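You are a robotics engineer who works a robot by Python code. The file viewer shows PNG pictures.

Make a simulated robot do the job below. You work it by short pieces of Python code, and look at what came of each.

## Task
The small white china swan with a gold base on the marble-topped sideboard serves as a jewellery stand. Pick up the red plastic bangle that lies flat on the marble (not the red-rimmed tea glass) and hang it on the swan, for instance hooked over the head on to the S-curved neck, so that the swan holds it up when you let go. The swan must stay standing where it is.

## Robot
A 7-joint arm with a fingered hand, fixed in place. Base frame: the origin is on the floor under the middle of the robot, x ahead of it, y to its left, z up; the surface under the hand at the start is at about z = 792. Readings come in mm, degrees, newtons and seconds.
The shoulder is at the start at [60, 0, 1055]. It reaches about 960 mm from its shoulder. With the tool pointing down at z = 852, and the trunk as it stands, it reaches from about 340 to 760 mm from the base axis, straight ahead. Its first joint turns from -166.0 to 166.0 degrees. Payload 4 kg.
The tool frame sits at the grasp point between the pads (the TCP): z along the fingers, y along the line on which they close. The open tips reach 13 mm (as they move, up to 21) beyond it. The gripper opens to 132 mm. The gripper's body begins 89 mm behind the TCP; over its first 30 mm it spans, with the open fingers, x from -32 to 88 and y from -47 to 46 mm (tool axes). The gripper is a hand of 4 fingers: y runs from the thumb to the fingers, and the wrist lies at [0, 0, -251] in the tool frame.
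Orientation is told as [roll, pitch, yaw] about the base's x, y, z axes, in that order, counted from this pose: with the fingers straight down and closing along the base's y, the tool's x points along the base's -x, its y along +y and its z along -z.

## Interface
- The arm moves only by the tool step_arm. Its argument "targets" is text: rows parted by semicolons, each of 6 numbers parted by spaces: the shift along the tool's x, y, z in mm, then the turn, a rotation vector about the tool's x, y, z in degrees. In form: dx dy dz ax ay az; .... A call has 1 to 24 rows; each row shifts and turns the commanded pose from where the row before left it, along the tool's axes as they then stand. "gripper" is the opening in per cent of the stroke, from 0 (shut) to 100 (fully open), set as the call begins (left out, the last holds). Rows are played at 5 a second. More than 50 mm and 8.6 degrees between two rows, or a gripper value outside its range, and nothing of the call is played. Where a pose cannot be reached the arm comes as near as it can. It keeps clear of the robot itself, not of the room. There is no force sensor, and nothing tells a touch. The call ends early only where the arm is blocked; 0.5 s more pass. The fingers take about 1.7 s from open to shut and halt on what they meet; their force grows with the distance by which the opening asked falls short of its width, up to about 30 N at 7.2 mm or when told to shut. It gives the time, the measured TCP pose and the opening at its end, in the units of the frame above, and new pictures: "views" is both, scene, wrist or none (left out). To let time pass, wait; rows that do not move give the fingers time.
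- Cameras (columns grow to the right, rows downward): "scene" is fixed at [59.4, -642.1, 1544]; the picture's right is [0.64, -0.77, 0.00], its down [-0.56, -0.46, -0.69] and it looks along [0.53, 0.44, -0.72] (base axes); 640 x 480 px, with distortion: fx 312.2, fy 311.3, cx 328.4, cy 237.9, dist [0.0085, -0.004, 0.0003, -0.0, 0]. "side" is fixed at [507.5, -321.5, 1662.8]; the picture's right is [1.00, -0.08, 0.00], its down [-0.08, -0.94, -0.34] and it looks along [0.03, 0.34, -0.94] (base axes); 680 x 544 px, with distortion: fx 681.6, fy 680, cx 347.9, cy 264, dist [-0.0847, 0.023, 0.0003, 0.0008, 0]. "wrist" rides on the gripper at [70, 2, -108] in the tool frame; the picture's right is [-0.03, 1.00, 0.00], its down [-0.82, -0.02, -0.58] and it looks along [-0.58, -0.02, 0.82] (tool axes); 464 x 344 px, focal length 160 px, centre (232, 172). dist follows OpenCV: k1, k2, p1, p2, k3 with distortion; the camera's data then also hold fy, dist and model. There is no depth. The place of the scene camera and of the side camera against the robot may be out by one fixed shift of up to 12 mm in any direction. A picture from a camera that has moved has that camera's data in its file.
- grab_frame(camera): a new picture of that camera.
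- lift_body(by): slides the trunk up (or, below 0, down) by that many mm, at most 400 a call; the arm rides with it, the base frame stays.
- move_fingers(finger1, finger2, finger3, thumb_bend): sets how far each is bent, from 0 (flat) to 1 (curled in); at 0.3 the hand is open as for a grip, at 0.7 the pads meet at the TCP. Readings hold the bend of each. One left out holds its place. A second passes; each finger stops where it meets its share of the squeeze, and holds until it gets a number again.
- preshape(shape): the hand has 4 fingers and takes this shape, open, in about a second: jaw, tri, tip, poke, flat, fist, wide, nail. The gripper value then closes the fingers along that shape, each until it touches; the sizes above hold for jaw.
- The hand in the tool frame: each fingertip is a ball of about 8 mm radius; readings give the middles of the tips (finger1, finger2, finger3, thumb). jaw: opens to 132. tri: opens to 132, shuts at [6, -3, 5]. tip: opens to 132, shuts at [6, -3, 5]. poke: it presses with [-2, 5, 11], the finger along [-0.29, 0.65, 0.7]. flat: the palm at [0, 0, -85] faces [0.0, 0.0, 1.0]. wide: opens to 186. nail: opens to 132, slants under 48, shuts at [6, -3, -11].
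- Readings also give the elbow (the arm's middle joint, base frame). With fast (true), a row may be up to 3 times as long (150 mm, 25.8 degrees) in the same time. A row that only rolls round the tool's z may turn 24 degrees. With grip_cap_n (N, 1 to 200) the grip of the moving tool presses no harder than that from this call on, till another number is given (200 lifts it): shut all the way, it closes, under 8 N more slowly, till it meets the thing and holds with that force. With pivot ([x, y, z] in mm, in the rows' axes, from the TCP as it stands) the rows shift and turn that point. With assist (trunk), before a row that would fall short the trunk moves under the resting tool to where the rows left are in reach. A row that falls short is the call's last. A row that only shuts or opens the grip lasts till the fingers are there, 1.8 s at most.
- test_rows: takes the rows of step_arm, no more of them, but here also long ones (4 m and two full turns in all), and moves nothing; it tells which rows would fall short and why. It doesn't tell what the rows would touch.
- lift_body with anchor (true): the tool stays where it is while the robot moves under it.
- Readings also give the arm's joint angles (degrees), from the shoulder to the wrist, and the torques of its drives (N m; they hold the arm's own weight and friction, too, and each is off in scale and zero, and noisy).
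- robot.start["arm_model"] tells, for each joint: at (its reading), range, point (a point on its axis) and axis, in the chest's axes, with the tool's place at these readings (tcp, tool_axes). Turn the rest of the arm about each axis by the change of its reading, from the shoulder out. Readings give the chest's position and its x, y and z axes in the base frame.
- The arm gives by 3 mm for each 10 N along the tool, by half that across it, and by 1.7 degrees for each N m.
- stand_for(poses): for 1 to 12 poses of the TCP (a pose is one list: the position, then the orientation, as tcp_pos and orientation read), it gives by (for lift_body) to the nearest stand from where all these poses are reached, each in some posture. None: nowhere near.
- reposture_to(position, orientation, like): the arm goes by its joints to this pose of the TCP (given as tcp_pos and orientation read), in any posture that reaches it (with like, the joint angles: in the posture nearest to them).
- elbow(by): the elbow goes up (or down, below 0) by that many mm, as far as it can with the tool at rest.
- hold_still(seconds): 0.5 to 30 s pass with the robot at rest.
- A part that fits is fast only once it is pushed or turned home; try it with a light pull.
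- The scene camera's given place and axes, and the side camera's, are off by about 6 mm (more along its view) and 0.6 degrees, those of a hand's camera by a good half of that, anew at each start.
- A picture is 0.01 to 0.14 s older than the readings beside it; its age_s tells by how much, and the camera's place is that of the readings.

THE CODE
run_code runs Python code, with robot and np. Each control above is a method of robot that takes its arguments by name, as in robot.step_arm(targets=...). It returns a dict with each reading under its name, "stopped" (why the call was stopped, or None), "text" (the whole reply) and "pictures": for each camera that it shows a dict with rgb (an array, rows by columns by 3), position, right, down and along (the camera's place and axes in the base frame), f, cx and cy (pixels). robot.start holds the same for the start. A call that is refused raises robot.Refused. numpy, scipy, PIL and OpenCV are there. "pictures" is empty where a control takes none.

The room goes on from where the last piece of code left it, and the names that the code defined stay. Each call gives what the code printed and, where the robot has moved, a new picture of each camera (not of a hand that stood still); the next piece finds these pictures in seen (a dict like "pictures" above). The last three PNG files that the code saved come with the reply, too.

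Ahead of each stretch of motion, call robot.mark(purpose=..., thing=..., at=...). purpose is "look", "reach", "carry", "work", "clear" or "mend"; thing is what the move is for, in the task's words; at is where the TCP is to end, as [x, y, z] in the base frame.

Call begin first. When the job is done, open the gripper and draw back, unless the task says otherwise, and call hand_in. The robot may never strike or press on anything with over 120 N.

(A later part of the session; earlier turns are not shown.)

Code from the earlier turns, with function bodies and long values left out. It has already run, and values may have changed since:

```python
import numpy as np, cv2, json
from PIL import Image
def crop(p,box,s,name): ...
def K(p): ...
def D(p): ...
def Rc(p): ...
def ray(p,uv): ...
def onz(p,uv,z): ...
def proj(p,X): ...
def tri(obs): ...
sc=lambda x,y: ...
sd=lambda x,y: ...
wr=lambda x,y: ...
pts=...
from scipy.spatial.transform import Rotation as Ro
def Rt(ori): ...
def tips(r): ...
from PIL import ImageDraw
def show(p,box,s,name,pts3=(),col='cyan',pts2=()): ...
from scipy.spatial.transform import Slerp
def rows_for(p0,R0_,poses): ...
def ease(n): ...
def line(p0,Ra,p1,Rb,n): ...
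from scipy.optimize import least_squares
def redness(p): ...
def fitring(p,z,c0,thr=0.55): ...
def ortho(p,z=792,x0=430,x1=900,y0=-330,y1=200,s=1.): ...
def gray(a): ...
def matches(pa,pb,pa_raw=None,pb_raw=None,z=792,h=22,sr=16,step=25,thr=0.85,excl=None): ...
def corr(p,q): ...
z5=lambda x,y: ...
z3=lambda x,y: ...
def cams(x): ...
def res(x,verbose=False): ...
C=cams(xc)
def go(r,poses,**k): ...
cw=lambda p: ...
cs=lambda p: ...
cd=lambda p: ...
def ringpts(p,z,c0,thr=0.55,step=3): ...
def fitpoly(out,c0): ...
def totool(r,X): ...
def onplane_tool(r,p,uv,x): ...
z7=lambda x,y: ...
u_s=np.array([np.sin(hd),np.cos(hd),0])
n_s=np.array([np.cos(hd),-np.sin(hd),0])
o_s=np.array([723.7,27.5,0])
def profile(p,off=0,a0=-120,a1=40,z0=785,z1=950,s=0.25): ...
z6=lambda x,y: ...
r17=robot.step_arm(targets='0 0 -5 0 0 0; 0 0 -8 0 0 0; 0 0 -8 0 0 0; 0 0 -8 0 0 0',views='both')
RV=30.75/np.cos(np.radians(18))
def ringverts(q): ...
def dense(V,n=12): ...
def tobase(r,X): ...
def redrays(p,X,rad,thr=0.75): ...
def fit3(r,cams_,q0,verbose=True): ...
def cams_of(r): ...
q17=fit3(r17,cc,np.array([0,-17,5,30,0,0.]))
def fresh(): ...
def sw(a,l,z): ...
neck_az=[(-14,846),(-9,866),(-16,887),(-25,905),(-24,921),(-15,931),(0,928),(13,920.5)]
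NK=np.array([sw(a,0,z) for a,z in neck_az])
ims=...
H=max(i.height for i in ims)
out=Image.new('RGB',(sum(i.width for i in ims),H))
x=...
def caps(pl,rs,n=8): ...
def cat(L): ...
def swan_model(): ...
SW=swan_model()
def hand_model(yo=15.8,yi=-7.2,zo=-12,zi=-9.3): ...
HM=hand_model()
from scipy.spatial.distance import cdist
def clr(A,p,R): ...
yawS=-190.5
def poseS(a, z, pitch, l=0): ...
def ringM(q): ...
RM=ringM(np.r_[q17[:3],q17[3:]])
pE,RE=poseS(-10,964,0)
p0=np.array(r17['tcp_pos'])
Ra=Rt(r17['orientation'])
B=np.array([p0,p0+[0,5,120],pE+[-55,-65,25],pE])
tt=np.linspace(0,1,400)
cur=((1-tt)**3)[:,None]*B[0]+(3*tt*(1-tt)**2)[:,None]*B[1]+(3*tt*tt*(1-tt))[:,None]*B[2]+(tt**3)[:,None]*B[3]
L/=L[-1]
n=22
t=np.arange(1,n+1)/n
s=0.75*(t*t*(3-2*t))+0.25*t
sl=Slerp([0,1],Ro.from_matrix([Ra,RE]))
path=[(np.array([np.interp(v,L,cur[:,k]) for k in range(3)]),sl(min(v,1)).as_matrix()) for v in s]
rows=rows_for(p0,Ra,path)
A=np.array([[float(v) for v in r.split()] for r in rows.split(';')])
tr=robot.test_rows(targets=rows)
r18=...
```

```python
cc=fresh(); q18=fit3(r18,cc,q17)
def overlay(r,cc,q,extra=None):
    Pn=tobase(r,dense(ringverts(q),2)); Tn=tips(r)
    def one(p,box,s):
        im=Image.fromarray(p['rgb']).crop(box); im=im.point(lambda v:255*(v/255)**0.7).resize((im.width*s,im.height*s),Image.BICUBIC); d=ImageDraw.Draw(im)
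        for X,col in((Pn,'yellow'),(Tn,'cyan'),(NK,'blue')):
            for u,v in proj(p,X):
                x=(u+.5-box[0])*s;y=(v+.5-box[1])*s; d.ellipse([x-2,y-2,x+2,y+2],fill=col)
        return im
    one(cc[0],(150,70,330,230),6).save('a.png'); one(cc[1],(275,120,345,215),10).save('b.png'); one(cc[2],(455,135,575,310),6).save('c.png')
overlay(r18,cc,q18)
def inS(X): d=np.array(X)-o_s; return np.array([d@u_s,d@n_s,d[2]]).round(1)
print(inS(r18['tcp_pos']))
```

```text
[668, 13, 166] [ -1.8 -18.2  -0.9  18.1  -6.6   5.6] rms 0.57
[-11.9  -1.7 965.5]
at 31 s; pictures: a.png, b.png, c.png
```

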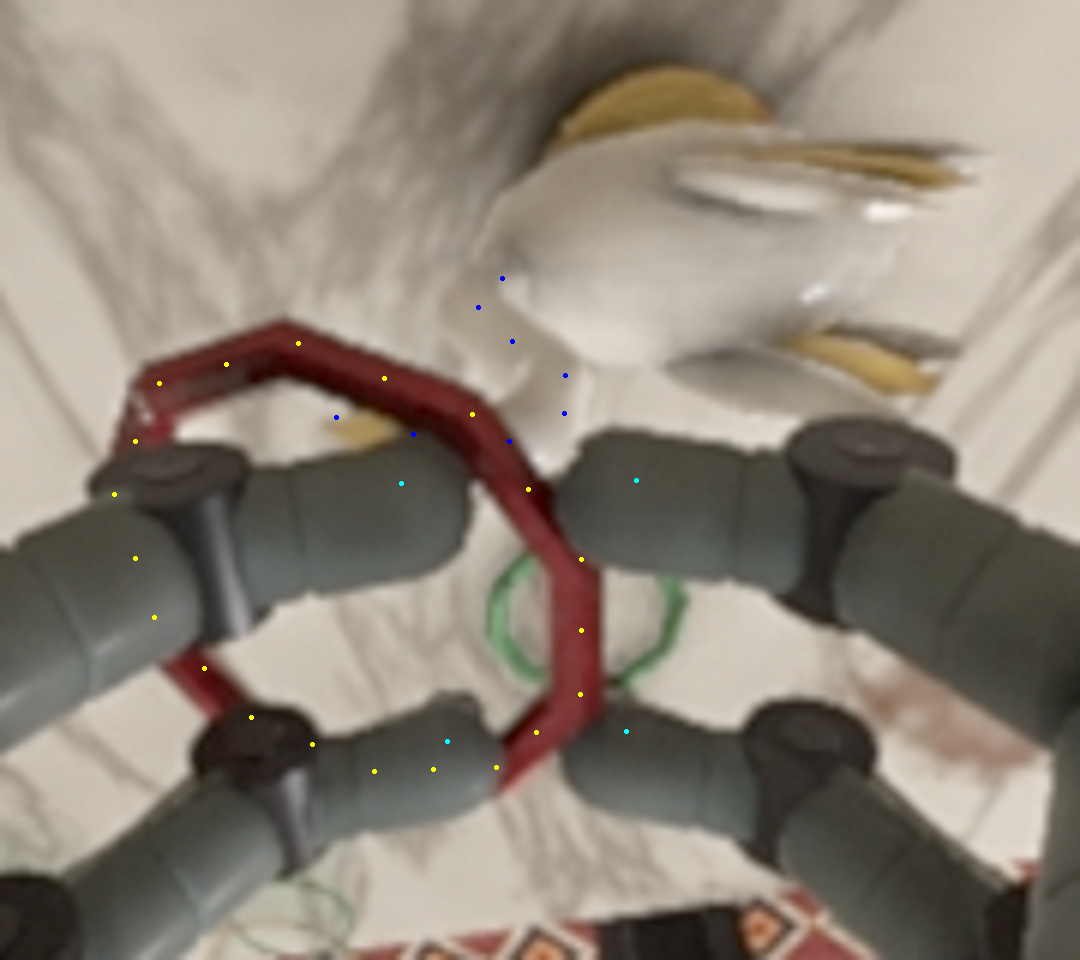

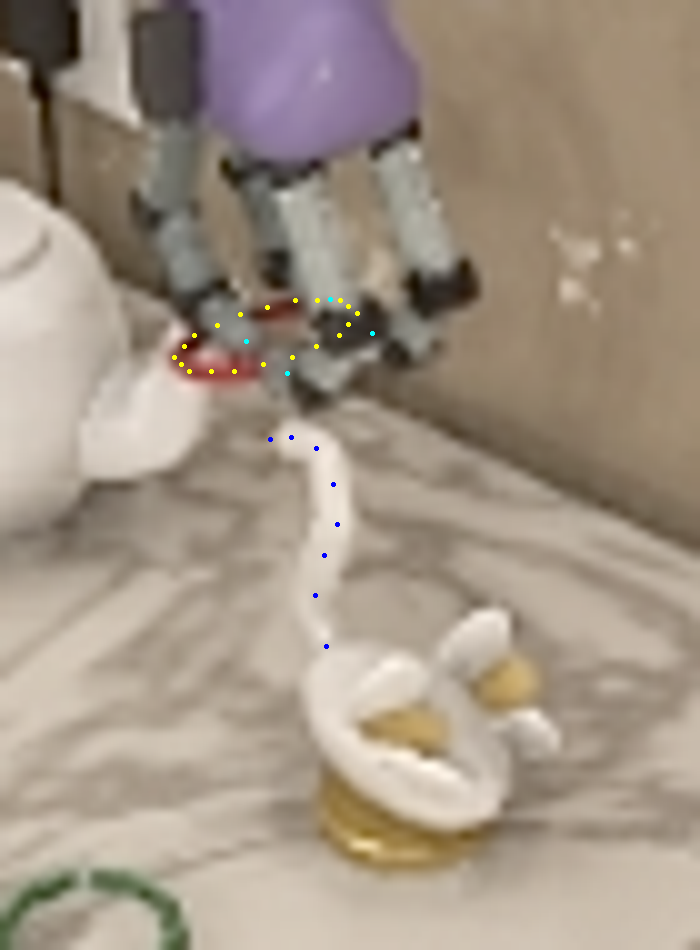

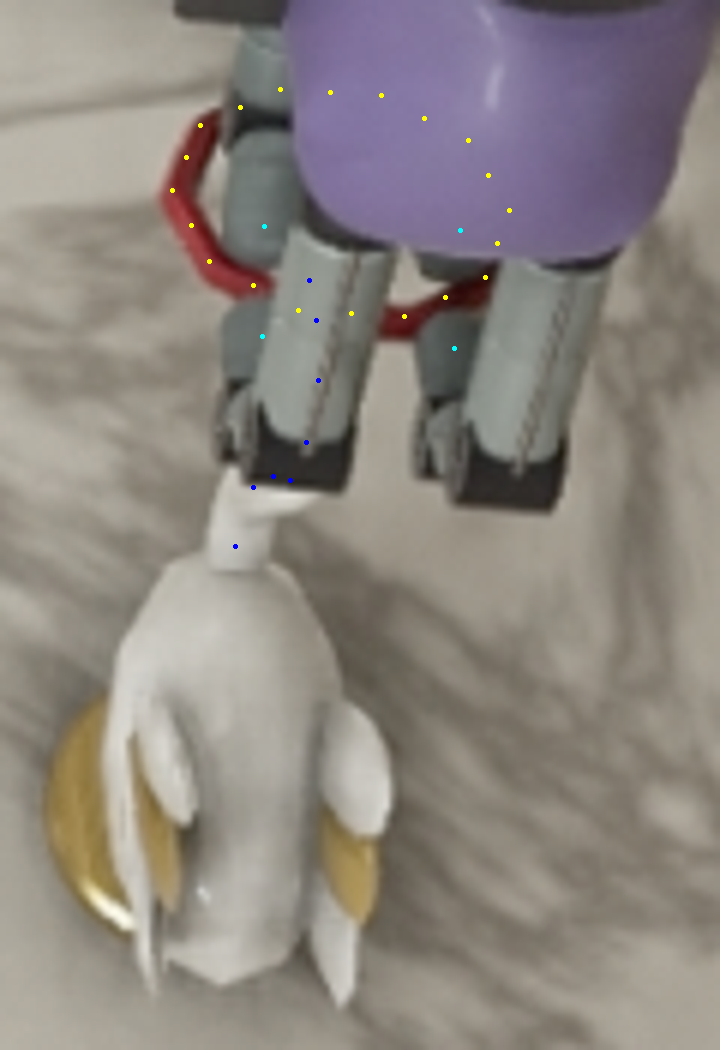

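```python
RMs=[ringM(q17),ringM(q18)]
print('a  ',''.join('%3d'%a for a in np.arange(-50,-4,2.)))
for z in range(952,880,-4):
    print(z,''.join('%3d'%round(min(clr(m,*poseS(a,z,0)) for m in RMs)) for a in np.arange(-50,-4,2.)))
path=[poseS(-13,959,0),poseS(-14,951,0),poseS(-15.5,944,0),poseS(-17,939,0)]
print([round(min(clr(m,*p) for m in RMs),1) for p in path])
r19=go(r18,path,views='both'); print(r19['text'],inS(r19['tcp_pos']))
cc=fresh(); overlay(r19,cc,q18)
```

```text
a   -50-48-46-44-42-40-38-36-34-32-30-28-26-24-22-20-18-16-14-12-10 -8 -6
952  -1  0  0  1  2  3  4  6  7  8 10 11 13 14 15 17 18 20 21 23 23 23 22
948  -4 -4 -4 -3 -1  0  1  3  4  6  7  8 10 11 12 14 16 17 19 19 19 19 18
944  -8 -8 -7 -6 -4 -3 -2  0  1  3  4  5  7  8 10 12 13 15 16 15 15 15 14
940  -6 -6 -6 -7 -7 -6 -4 -3 -2  0  1  3  4  6  8 10 12 13 12 11 11 11 10
936  -8 -8 -8 -7 -5 -4 -4 -5 -4 -3 -1  1  3  5  7  9 10  9  8  8  7  7  7
932  -4 -4 -5 -5 -6 -6 -5 -4 -3 -1  0  2  4  6  8  9  7  6  5  4  3  3  3
928   0 -1 -1 -2 -2 -3 -3 -4 -4 -2 -1  1  3  5  7  6  5  3  2  0 -1 -1 -1
924   4  3  3  2  2  1  1  0  0  0  2  3  5  6  5  3  2  0 -1 -3 -4 -5 -5
920   8  7  7  6  6  5  5  4  4  4  5  6  5  4  2  1 -1 -2 -4 -5 -7 -8 -8
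916   9 11 10 10  9  9  8  8  8  8  6  4  3  1 -1 -2 -3 -5 -6 -7 -8 -8 -7
912   7  9 11 13 13 13 12 11  9  7  5  3  1 -1 -3 -4 -6 -7 -8 -8 -7 -6 -5
908   6  7  9 11 13 15 13 11  9  7  5  3  1 -1 -3 -5 -7 -8 -8 -8 -6 -4 -2
904   4  6  8 10 12 14 13 11  9  7  5  3  1 -1 -3 -5 -7 -8 -8 -7 -6 -4 -2
900   3  5  7  9 11 12 12 10  8  6  4  2  1 -1 -3 -5 -7 -8 -8 -7 -5 -3 -1
896   2  4  6  7  9 11 12 10  8  6  4  2  0 -2 -4 -6 -7 -8 -8 -7 -5 -3 -1
892   1  2  4  6  8 10 12 10  8  6  4  2  0 -2 -3 -5 -7 -8 -8 -8 -6 -5 -3
888  -1  1  3  5  7  9 11 11  9  7  5  4  2  0 -2 -3 -5 -7 -8 -7 -8 -6 -5
884  -2  0  2  4  6  8 10 12 11  9  7  5  4  2  0 -2 -3 -5 -7 -8 -8 -8 -6
[np.float64(26.6), np.float64(20.5), np.float64(15.6), np.float64(12.4)]
t: 32.3
tcp_pos: [721.9, 11.3, 940.0]
orientation: [-0.2, -0.1, 169.6]
grip_width: 5.1
shape: nail
bend: [0.71, 0.7, 0.75, 0.61]
fingertips: [[17.9, 16.3, -10.4], [-18.1, 17.3, -9.7], [-18.3, -5.5, -10.9], [18.8, -8.2, -11.6]]
joint angles: [-12.2, 60.0, -31.5, 45.7, 27.6, 79.7, 90.2]
joint torques: [-1.51, -25.41, -2.57, -6.39, -0.16, -0.1, -0.03]
elbow: [389.9, 50.3, 1213.3]
joints allow a turn about the tool's z of: [90.0, -280.0]
trunk travel left (down, up): [-500.0, 90.0]
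chest position: [0.3, -0.1, 1060.0]
chest axes: [[1.0, -0.0002, -0.0002], [0.0002, 1.0, 0.0], [0.0002, 0.0, 1.0]] [-16.3   1.2 940. ]
at 32 s; pictures: scene, wrist, side, a.png, b.png, c.png
```

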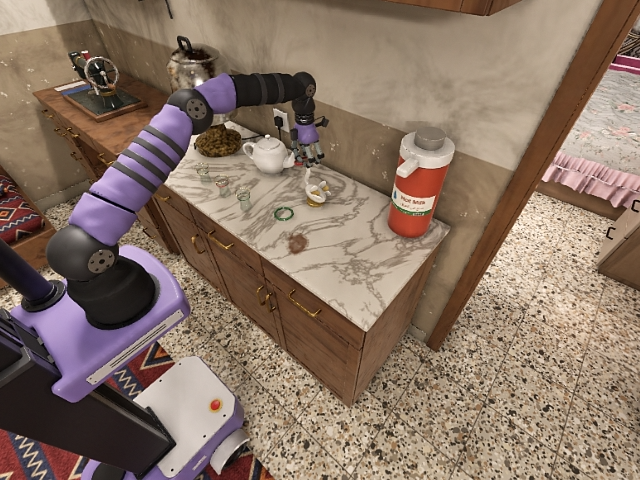

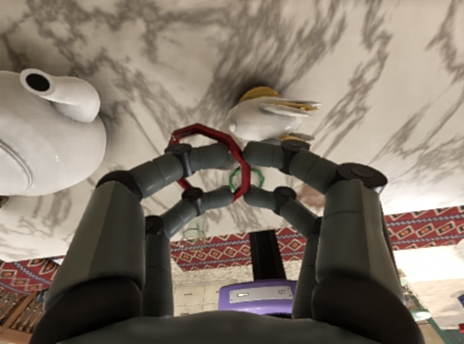

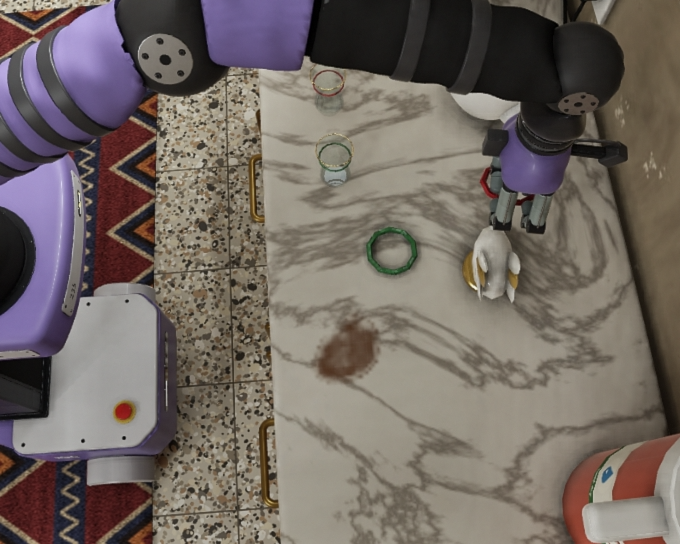

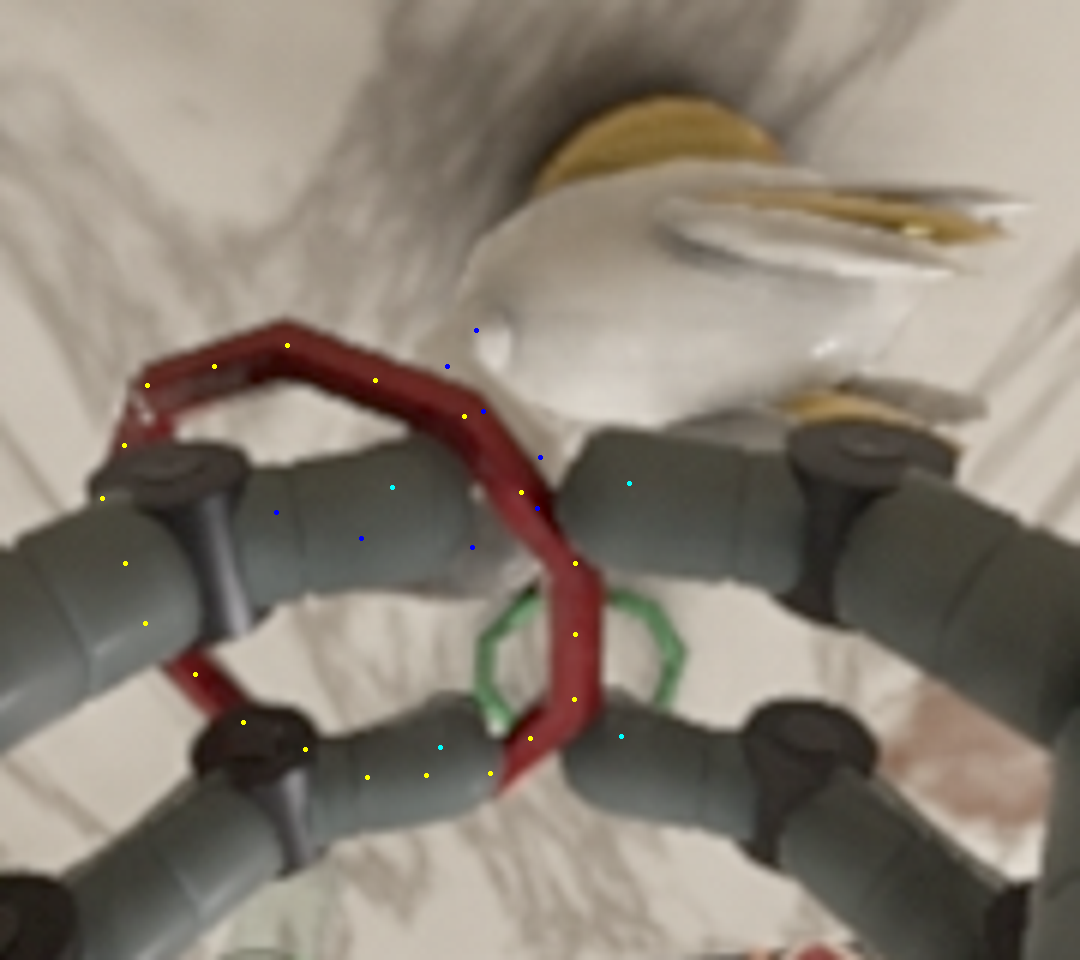

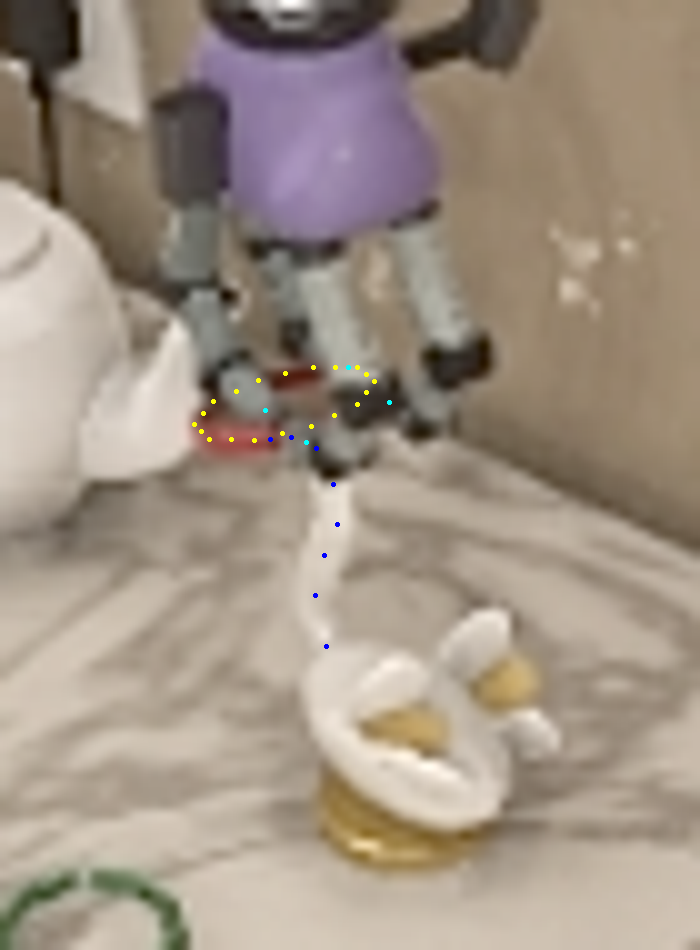

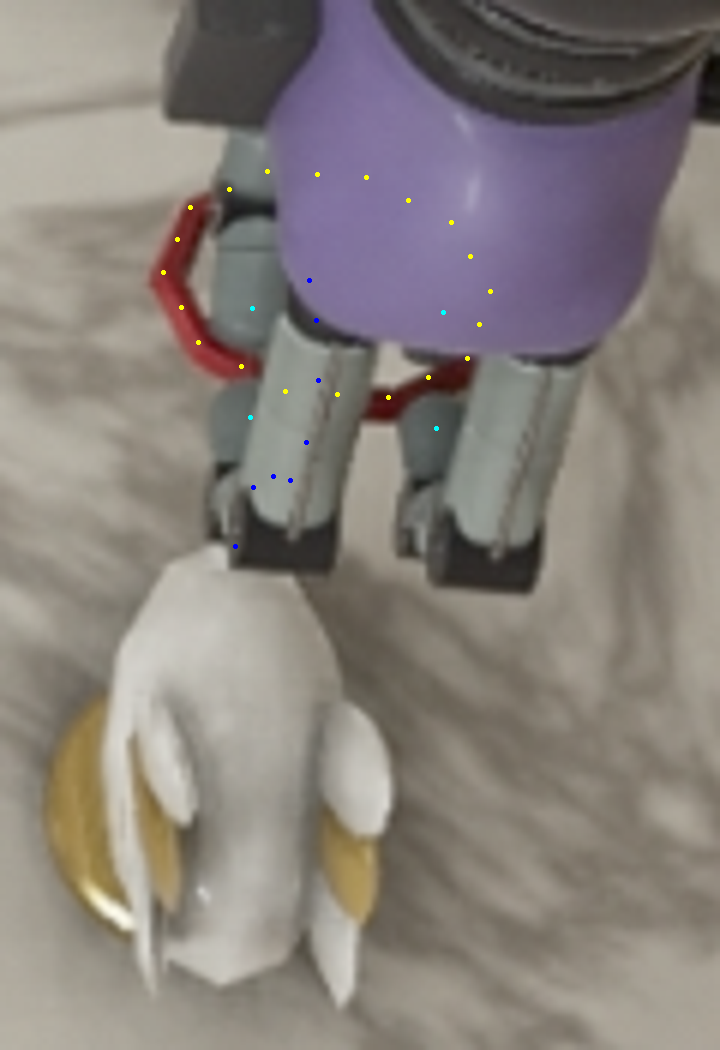

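```python
l0=0.3
path=[poseS(a,z,0,l0) for a,z in [(-18.5,936),(-21,931.5),(-24,927),(-27,923),(-30.5,919.5),(-34,916),(-37.5,912.5),(-39.5,908)]]
print([(round(min(clr(m,*p) for m in RMs),1),round(clr(HM,*p),1)) for p in path])
r20=go(r19,path,views='both'); print(r20['text'],inS(r20['tcp_pos']))
cc=fresh(); overlay(r20,cc,q18)
```

```text
[(np.float64(10.7), np.float64(9.1)), (np.float64(8.6), np.float64(6.3)), (np.float64(5.6), np.float64(4.6)), (np.float64(4.5), np.float64(3.9)), (np.float64(5.2), np.float64(3.5)), (np.float64(7.9), np.float64(3.3)), (np.float64(11.6), np.float64(3.2)), (np.float64(14.5), np.float64(3.1))]
t: 34.4
tcp_pos: [717.2, -11.1, 907.2]
orientation: [0.1, 0.3, 169.7]
grip_width: 5.1
shape: nail
bend: [0.71, 0.7, 0.75, 0.61]
fingertips: [[17.9, 16.3, -10.4], [-18.1, 17.3, -9.7], [-18.3, -5.5, -10.9], [18.8, -8.2, -11.6]]
joint angles: [-11.6, 60.0, -31.1, 51.8, 27.6, 73.8, 87.0]
joint torques: [-1.98, -25.49, -3.24, -6.66, -0.14, -0.05, 0.0]
elbow: [395.3, 47.9, 1208.8]
joints allow a turn about the tool's z of: [90.0, -280.0]
trunk travel left (down, up): [-500.0, 90.0]
chest position: [0.2, -0.1, 1060.0]
chest axes: [[1.0, -0.0002, -0.0001], [0.0002, 1.0, -0.0001], [0.0001, 0.0001, 1.0]] [-3.910e+01  6.000e-01  9.072e+02]
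at 34 s; pictures: scene, wrist, side, a.png, b.png, c.png
```

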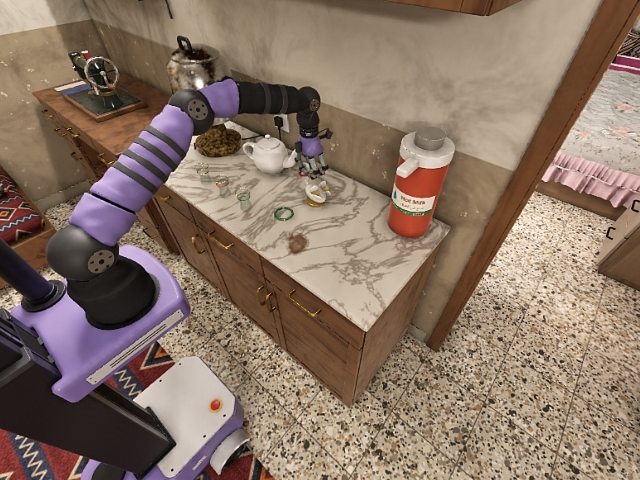

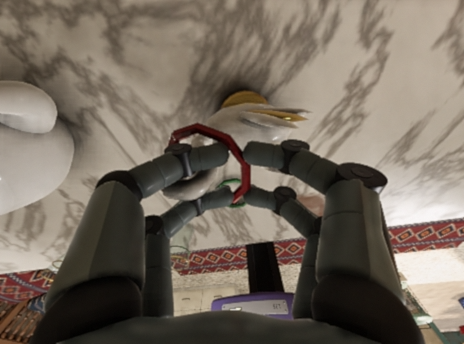

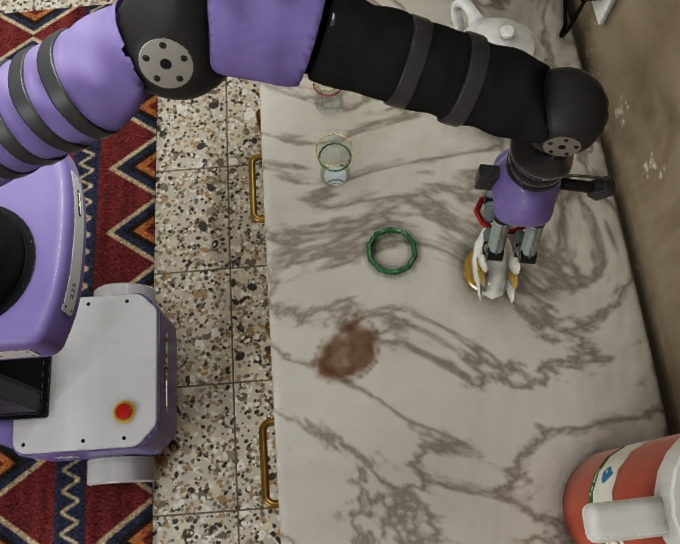

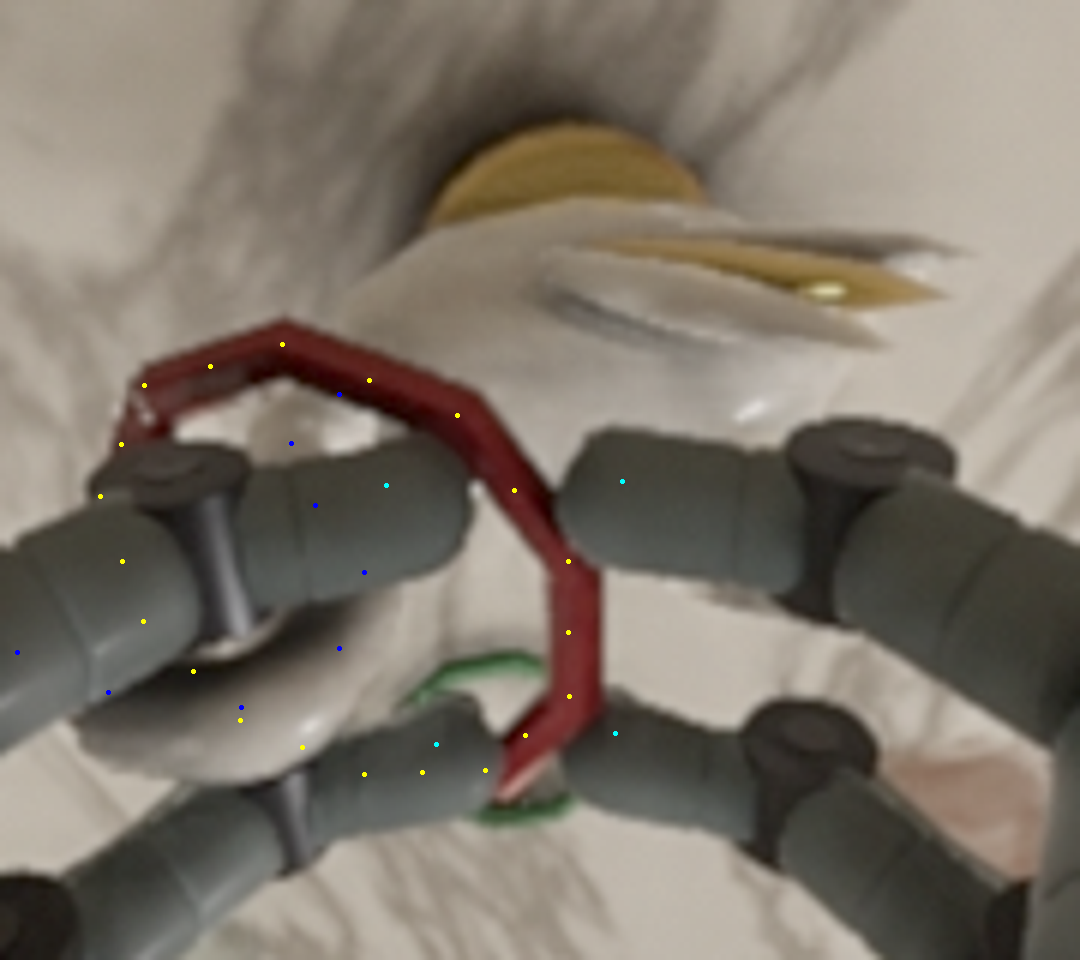

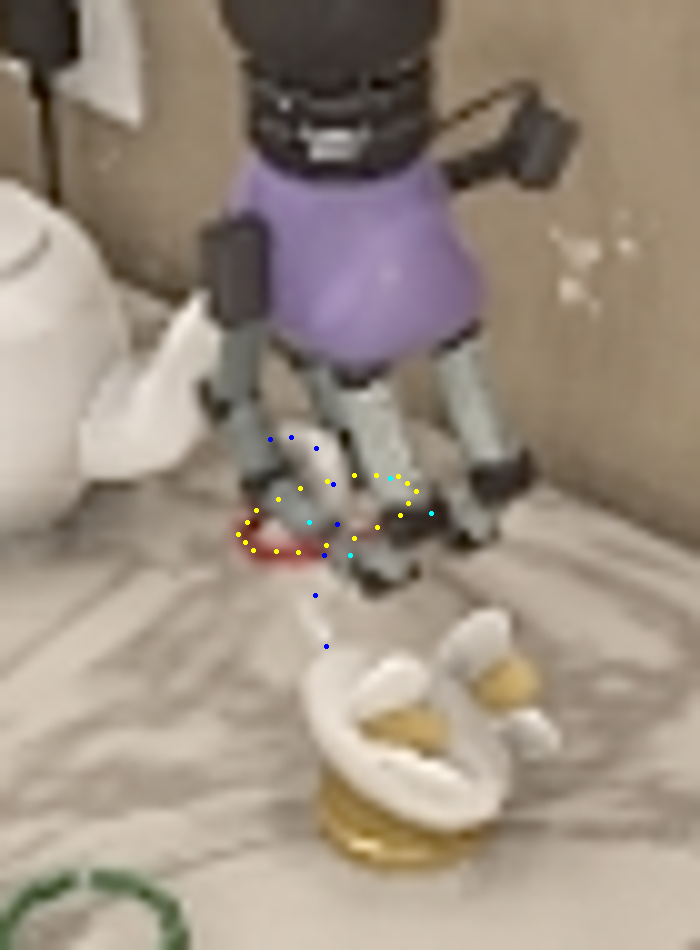

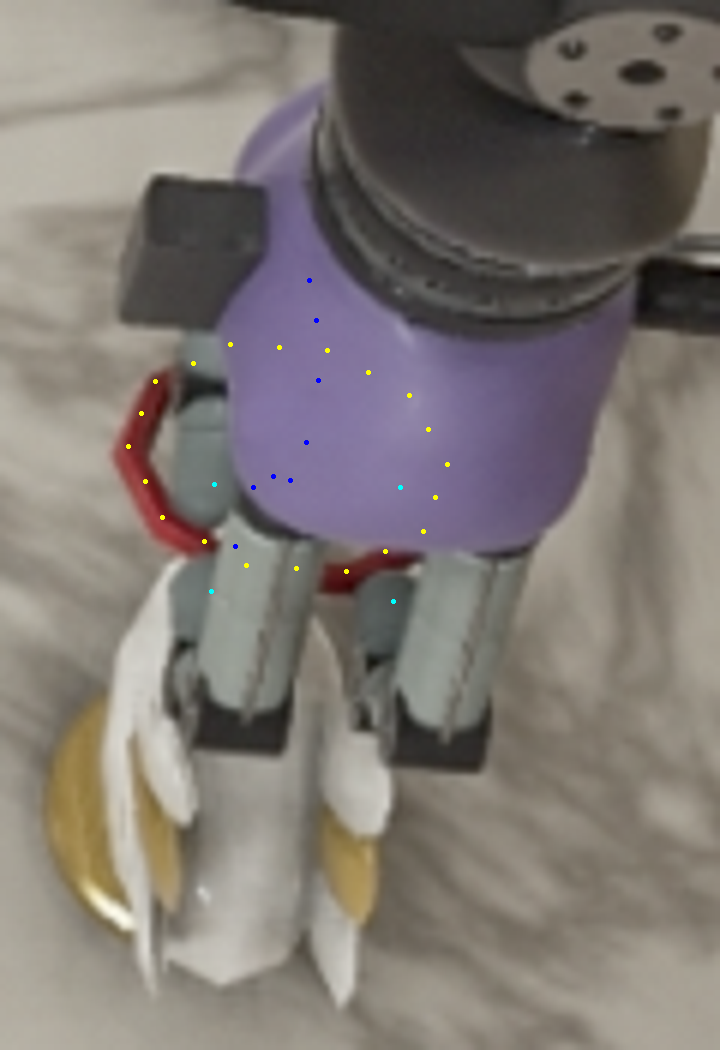

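```python
X,e=tri([(cc[0],(150+885/6-.5,70+345/6-.5)),(C['Sd'],pts['wingtipF'][1]),(C['W'],pts['wingtipF'][2])]); print('far wing tip',inS(X),e)
WG=cat([caps([sw(-55,22*s,850),sw(-78,23*s,875),sw(-100,23*s,897)],[7,10,6]) for s in(-1,1)])
Ho=hand_model(21,-21,-11,-11)
for z in(895,890,886,882):
    p,R=poseS(-35,z,0)
    print(z,[(cdist(p+H[0]@R.T,WG[0])-H[1][:,None]-WG[1][None]).min().round(1) for H in(HM,Ho)],round(clr(Ho,p,R),1),round(min(clr(m,p,R) for m in RMs),1))
path=[poseS(a,z,0,0.3) for a,z in [(-38.5,902),(-37,896),(-35.5,891),(-35,888)]]
r21=go(r20,path,views='both'); print(r21['text'],inS(r21['tcp_pos']))
cc=fresh(); overlay(r21,cc,q18)
```

```text
far wing tip [-90.8  22.7 890.1] [0.2, 2.7, 2.9]
895 [np.float64(16.8), np.float64(13.7)] 5.2 9.1
890 [np.float64(12.9), np.float64(9.8)] 5.2 9.5
886 [np.float64(9.8), np.float64(6.7)] 5.1 10.8
882 [np.float64(6.7), np.float64(3.6)] 3.6 12.4
t: 35.6
tcp_pos: [717.9, -9.1, 887.8]
orientation: [-0.3, -0.1, 169.1]
grip_width: 5.6
shape: nail
bend: [0.71, 0.7, 0.75, 0.85]
fingertips: [[18.1, 17.4, -11.3], [-18.1, 17.3, -9.7], [-18.3, -5.5, -10.9], [18.5, -8.0, -11.1]]
joint angles: [-12.4, 62.1, -33.2, 51.7, 30.6, 73.2, 86.6]
joint torques: [-1.41, -25.35, -3.47, -6.23, -0.1, -0.04, -0.03]
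elbow: [396.2, 53.6, 1199.6]
joints allow a turn about the tool's z of: [90.0, -280.0]
trunk travel left (down, up): [-500.0, 90.0]
chest position: [0.2, -0.1, 1059.9]
chest axes: [[1.0, -0.0002, -0.0002], [0.0002, 1.0, -0.0001], [0.0002, 0.0001, 1.0]] [-37.    1.  887.8]
at 36 s; pictures: scene, wrist, side, a.png, b.png, c.png
```

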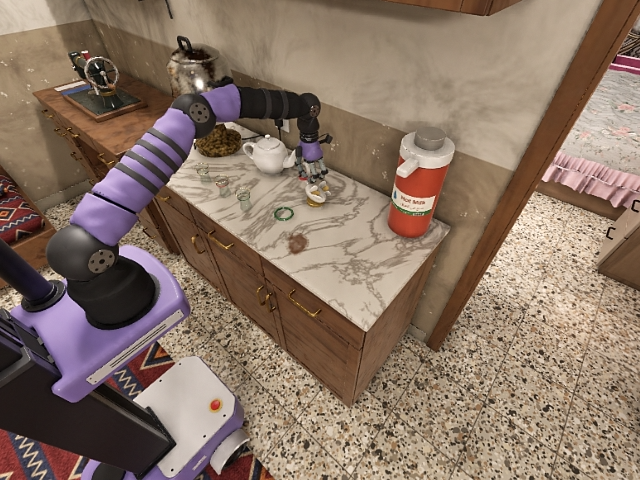

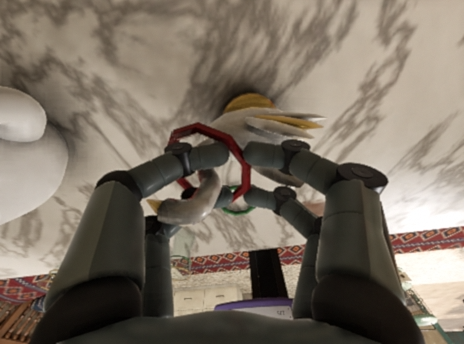

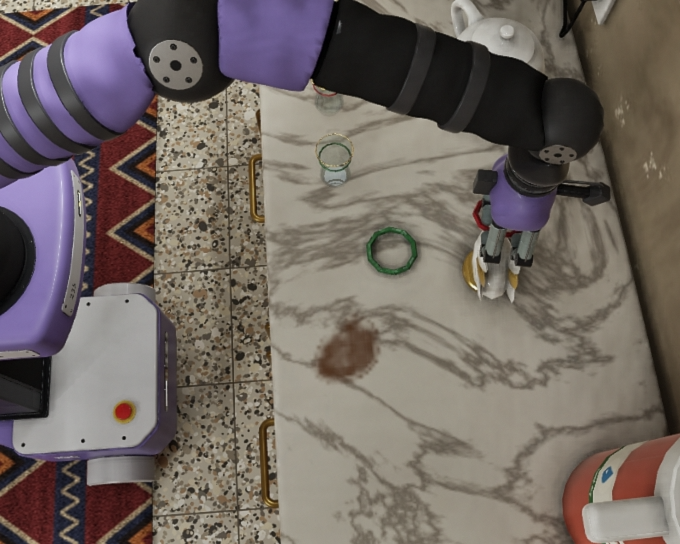

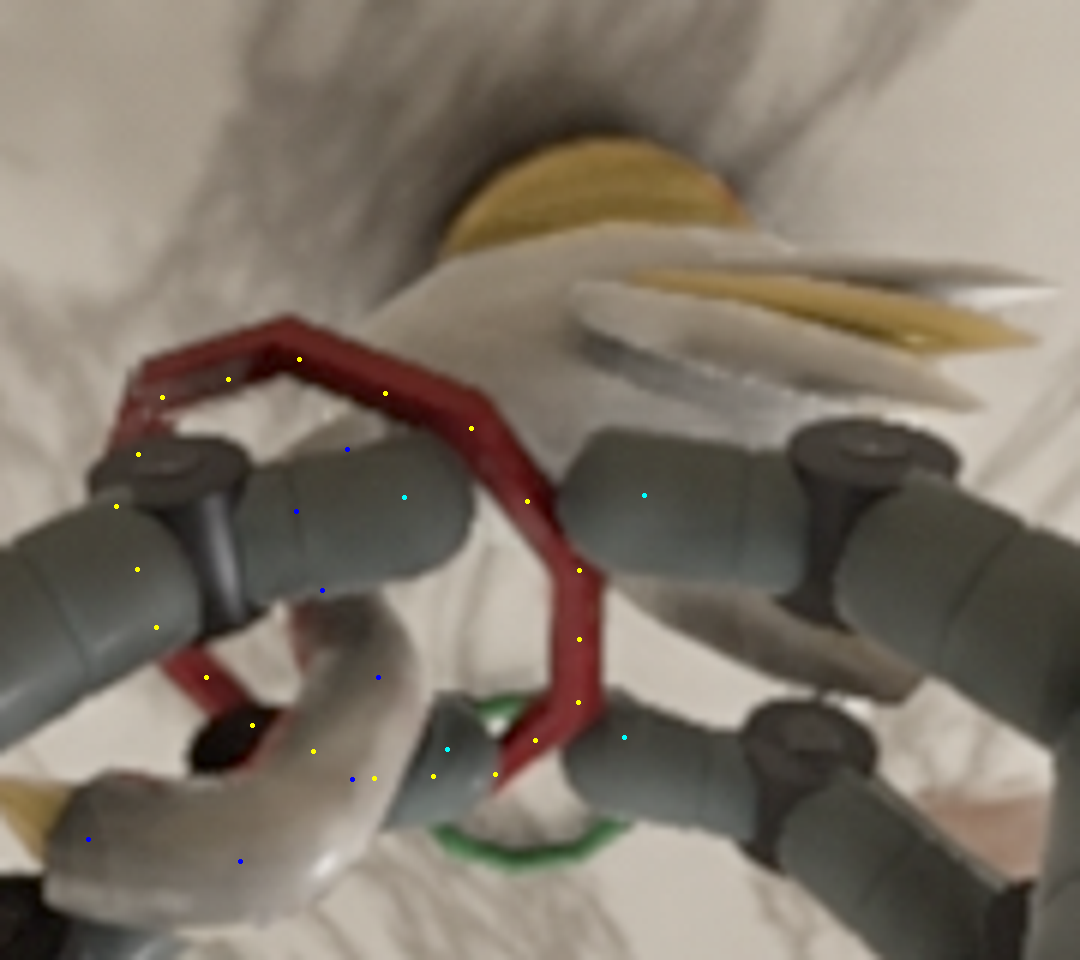

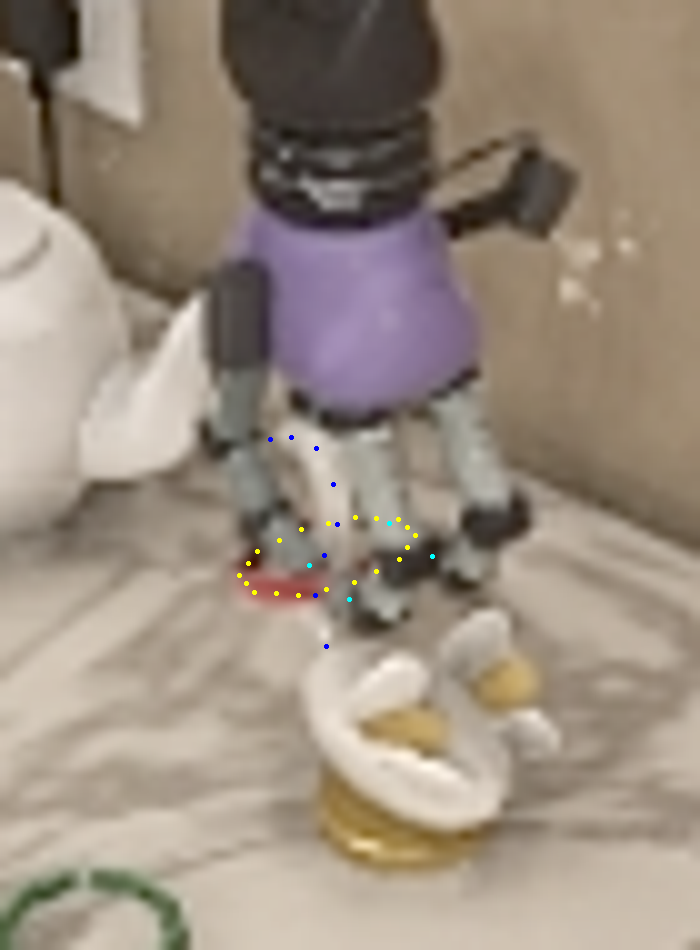

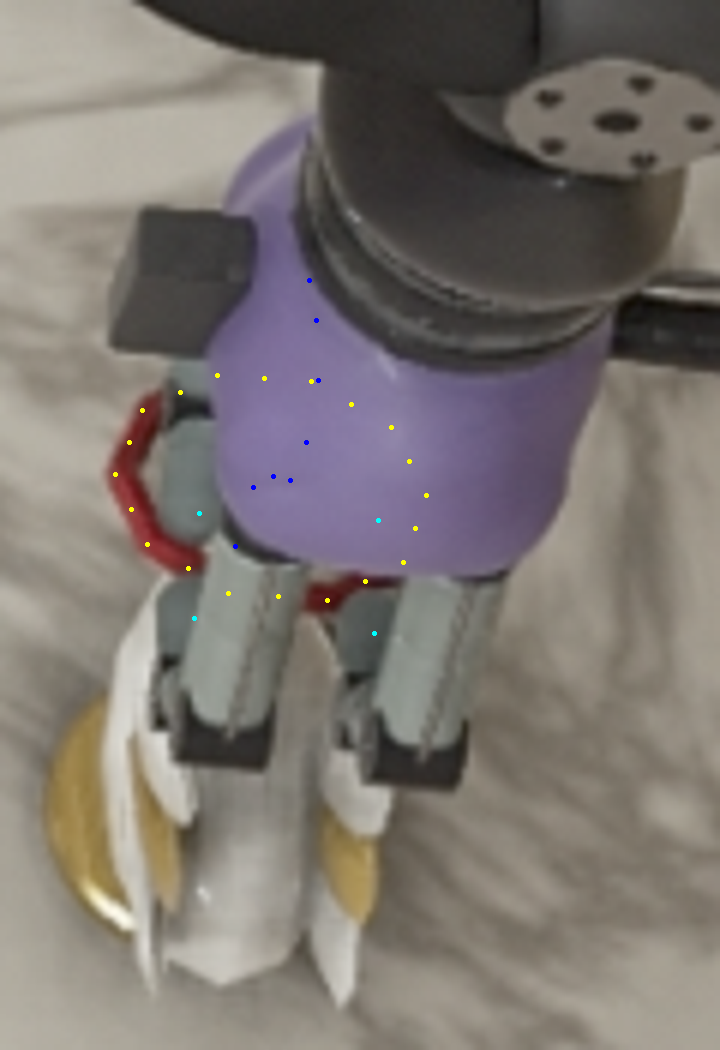

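```python
robot.mark(purpose='clear',thing='red plastic bangle',at=[718,-8,888])
r22=robot.step_arm(targets='; '.join(['0 0 0 0 0 0']*5),gripper=19,views='both'); print(r22['text'],inS(r22['tcp_pos']))
cc=fresh()
show(cc[0],(130,70,340,240),5,'a.png'); show(cc[1],(280,135,345,215),11,'b.png'); show(cc[2],(445,170,565,320),6,'c.png')
```

```text
t: 37.5
tcp_pos: [717.9, -9.1, 887.9]
orientation: [-0.3, -0.1, 169.1]
grip_width: 25.6
shape: nail
bend: [0.68, 0.68, 0.68, 0.52]
fingertips: [[18.2, 20.1, -11.1], [-17.9, 21.0, -10.6], [-18.4, -20.7, -10.5], [18.3, -21.6, -9.7]]
joint angles: [-12.4, 62.1, -33.2, 51.8, 30.6, 73.1, 86.6]
joint torques: [-1.41, -24.98, -3.28, -6.75, -0.1, -0.02, 0.02]
elbow: [396.2, 53.6, 1199.6]
joints allow a turn about the tool's z of: [90.0, -280.0]
trunk travel left (down, up): [-500.0, 90.0]
chest position: [0.3, -0.1, 1060.0]
chest axes: [[1.0, -0.0002, -0.0002], [0.0002, 1.0, 0.0], [0.0002, 0.0, 1.0]] [-37.    1.  887.9]
at 38 s; pictures: scene, wrist, side, a.png, b.png, c.png
```

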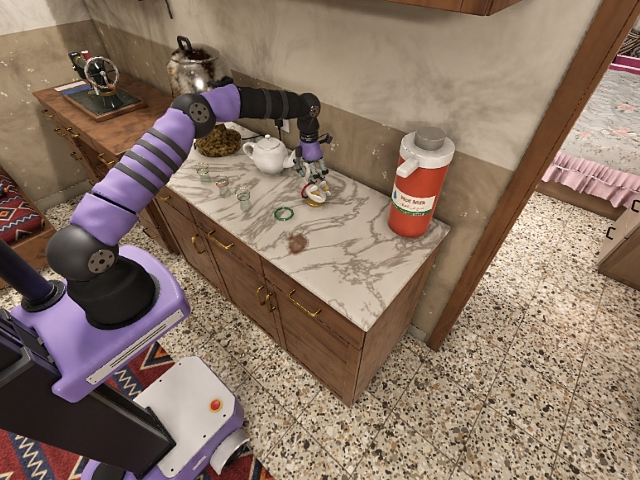

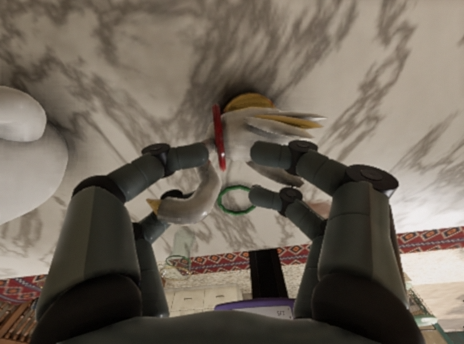

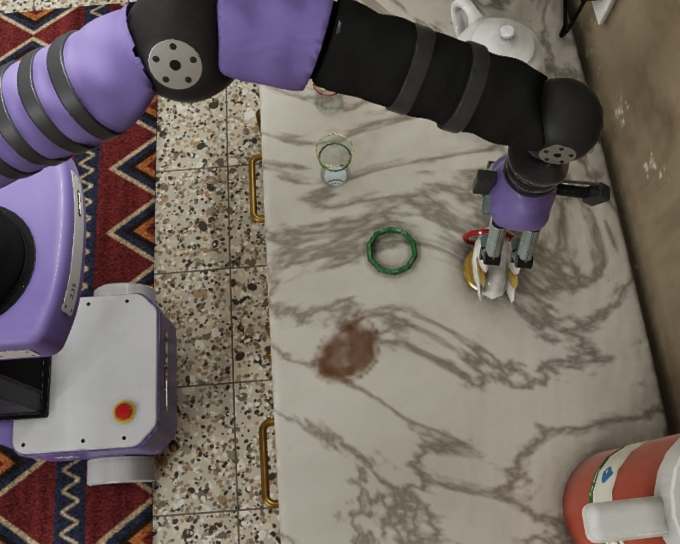

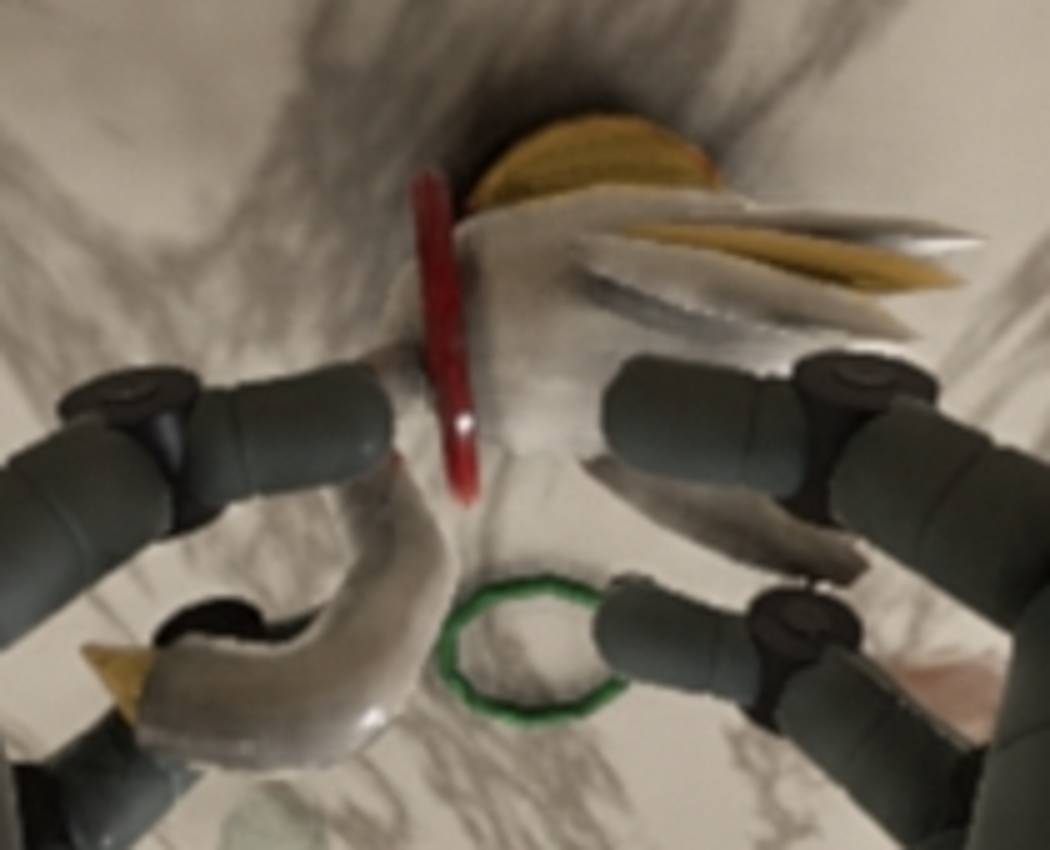

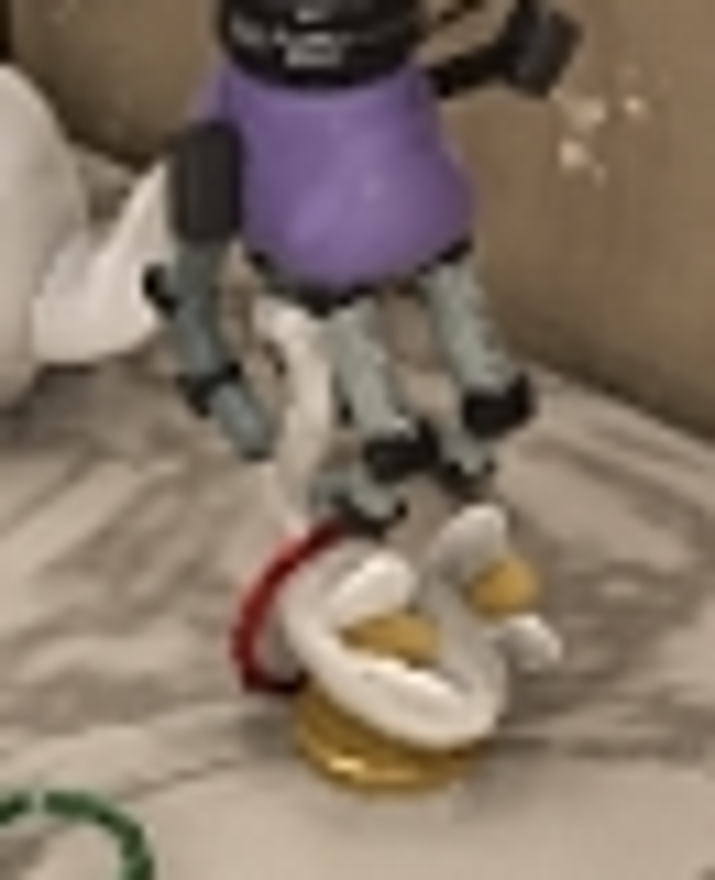

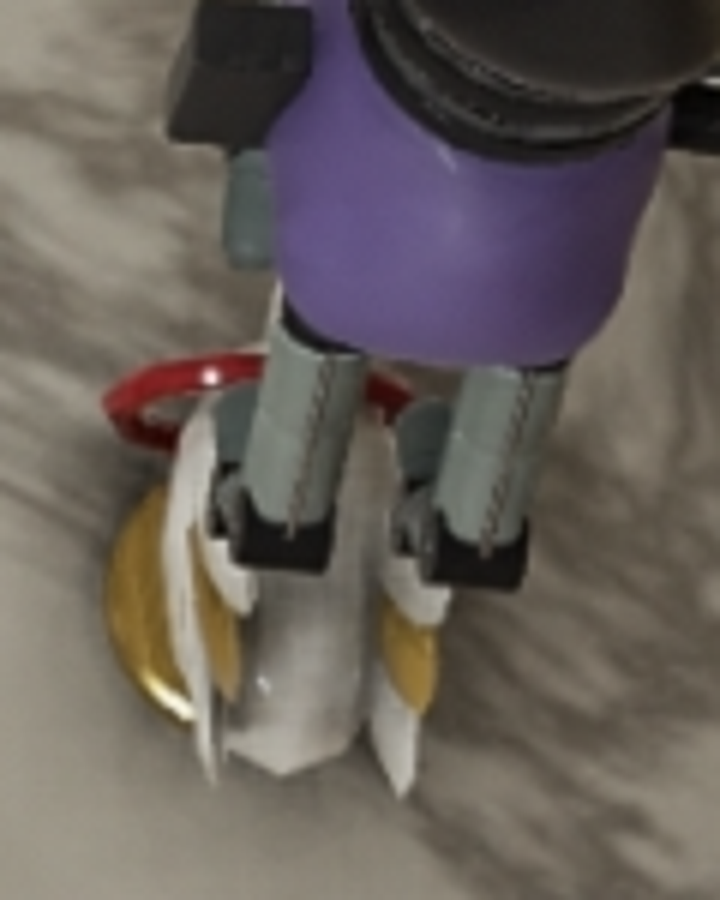

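```python
def ringS(q):  # swan frame: a,l,z, tilt from level (front low), yaw, spin
    a=np.radians(np.arange(10)*36+q[5]); V=np.c_[RV*np.cos(a),RV*np.sin(a),np.zeros(10)]
    V=V@Ro.from_euler('yz',[q[3],q[4]],degrees=True).as_matrix().T+q[:3]
    return o_s+V[:,:1]*u_s+V[:,1:2]*n_s+V[:,2:]*np.array([0,0,1.])
def fitS(cams_,q0):
    RR=[redrays(p,sw(*q0[:3]),48,0.7) for p in cams_]
    def e(q):
        Pn=dense(ringS(q),20); out=[]
        for o,d in RR:
            if len(d)==0: continue
            w=Pn-o; out.append(np.sqrt(np.maximum((w*w).sum(1)[None]-(d@w.T)**2,0)).min(1)*min(1,np.sqrt(200/len(d))))
        return np.concatenate(out)
    best=min((least_squares(e,np.r_[q0[:5],s],loss='soft_l1',f_scale=3,jac='3-point') for s in(0,9,18,27)),key=lambda f:f.cost)
    V=ringS(best.x); print([len(d) for o,d in RR],best.x.round(1),'lowest surface z',(V[:,2].min()-3.15).round(1),'top',V[:,2].max().round(1))
    return best.x
qs=fitS(cc,np.array([-24,0,830,85,0,0.]))
Pn=dense(ringS(qs),2)
show(cc[0],(170,80,290,200),7,'a.png',Pn); show(cc[1],(290,165,340,215),16,'b.png',Pn); show(cc[2],(450,205,530,285),10,'c.png',Pn)
```

```text
[307, 21, 129] [-24.1  -2.7 825.7  86.6  -2.5   6.2] lowest surface z 790.4 top 857.8
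at 38 s; pictures: a.png, b.png, c.png
```

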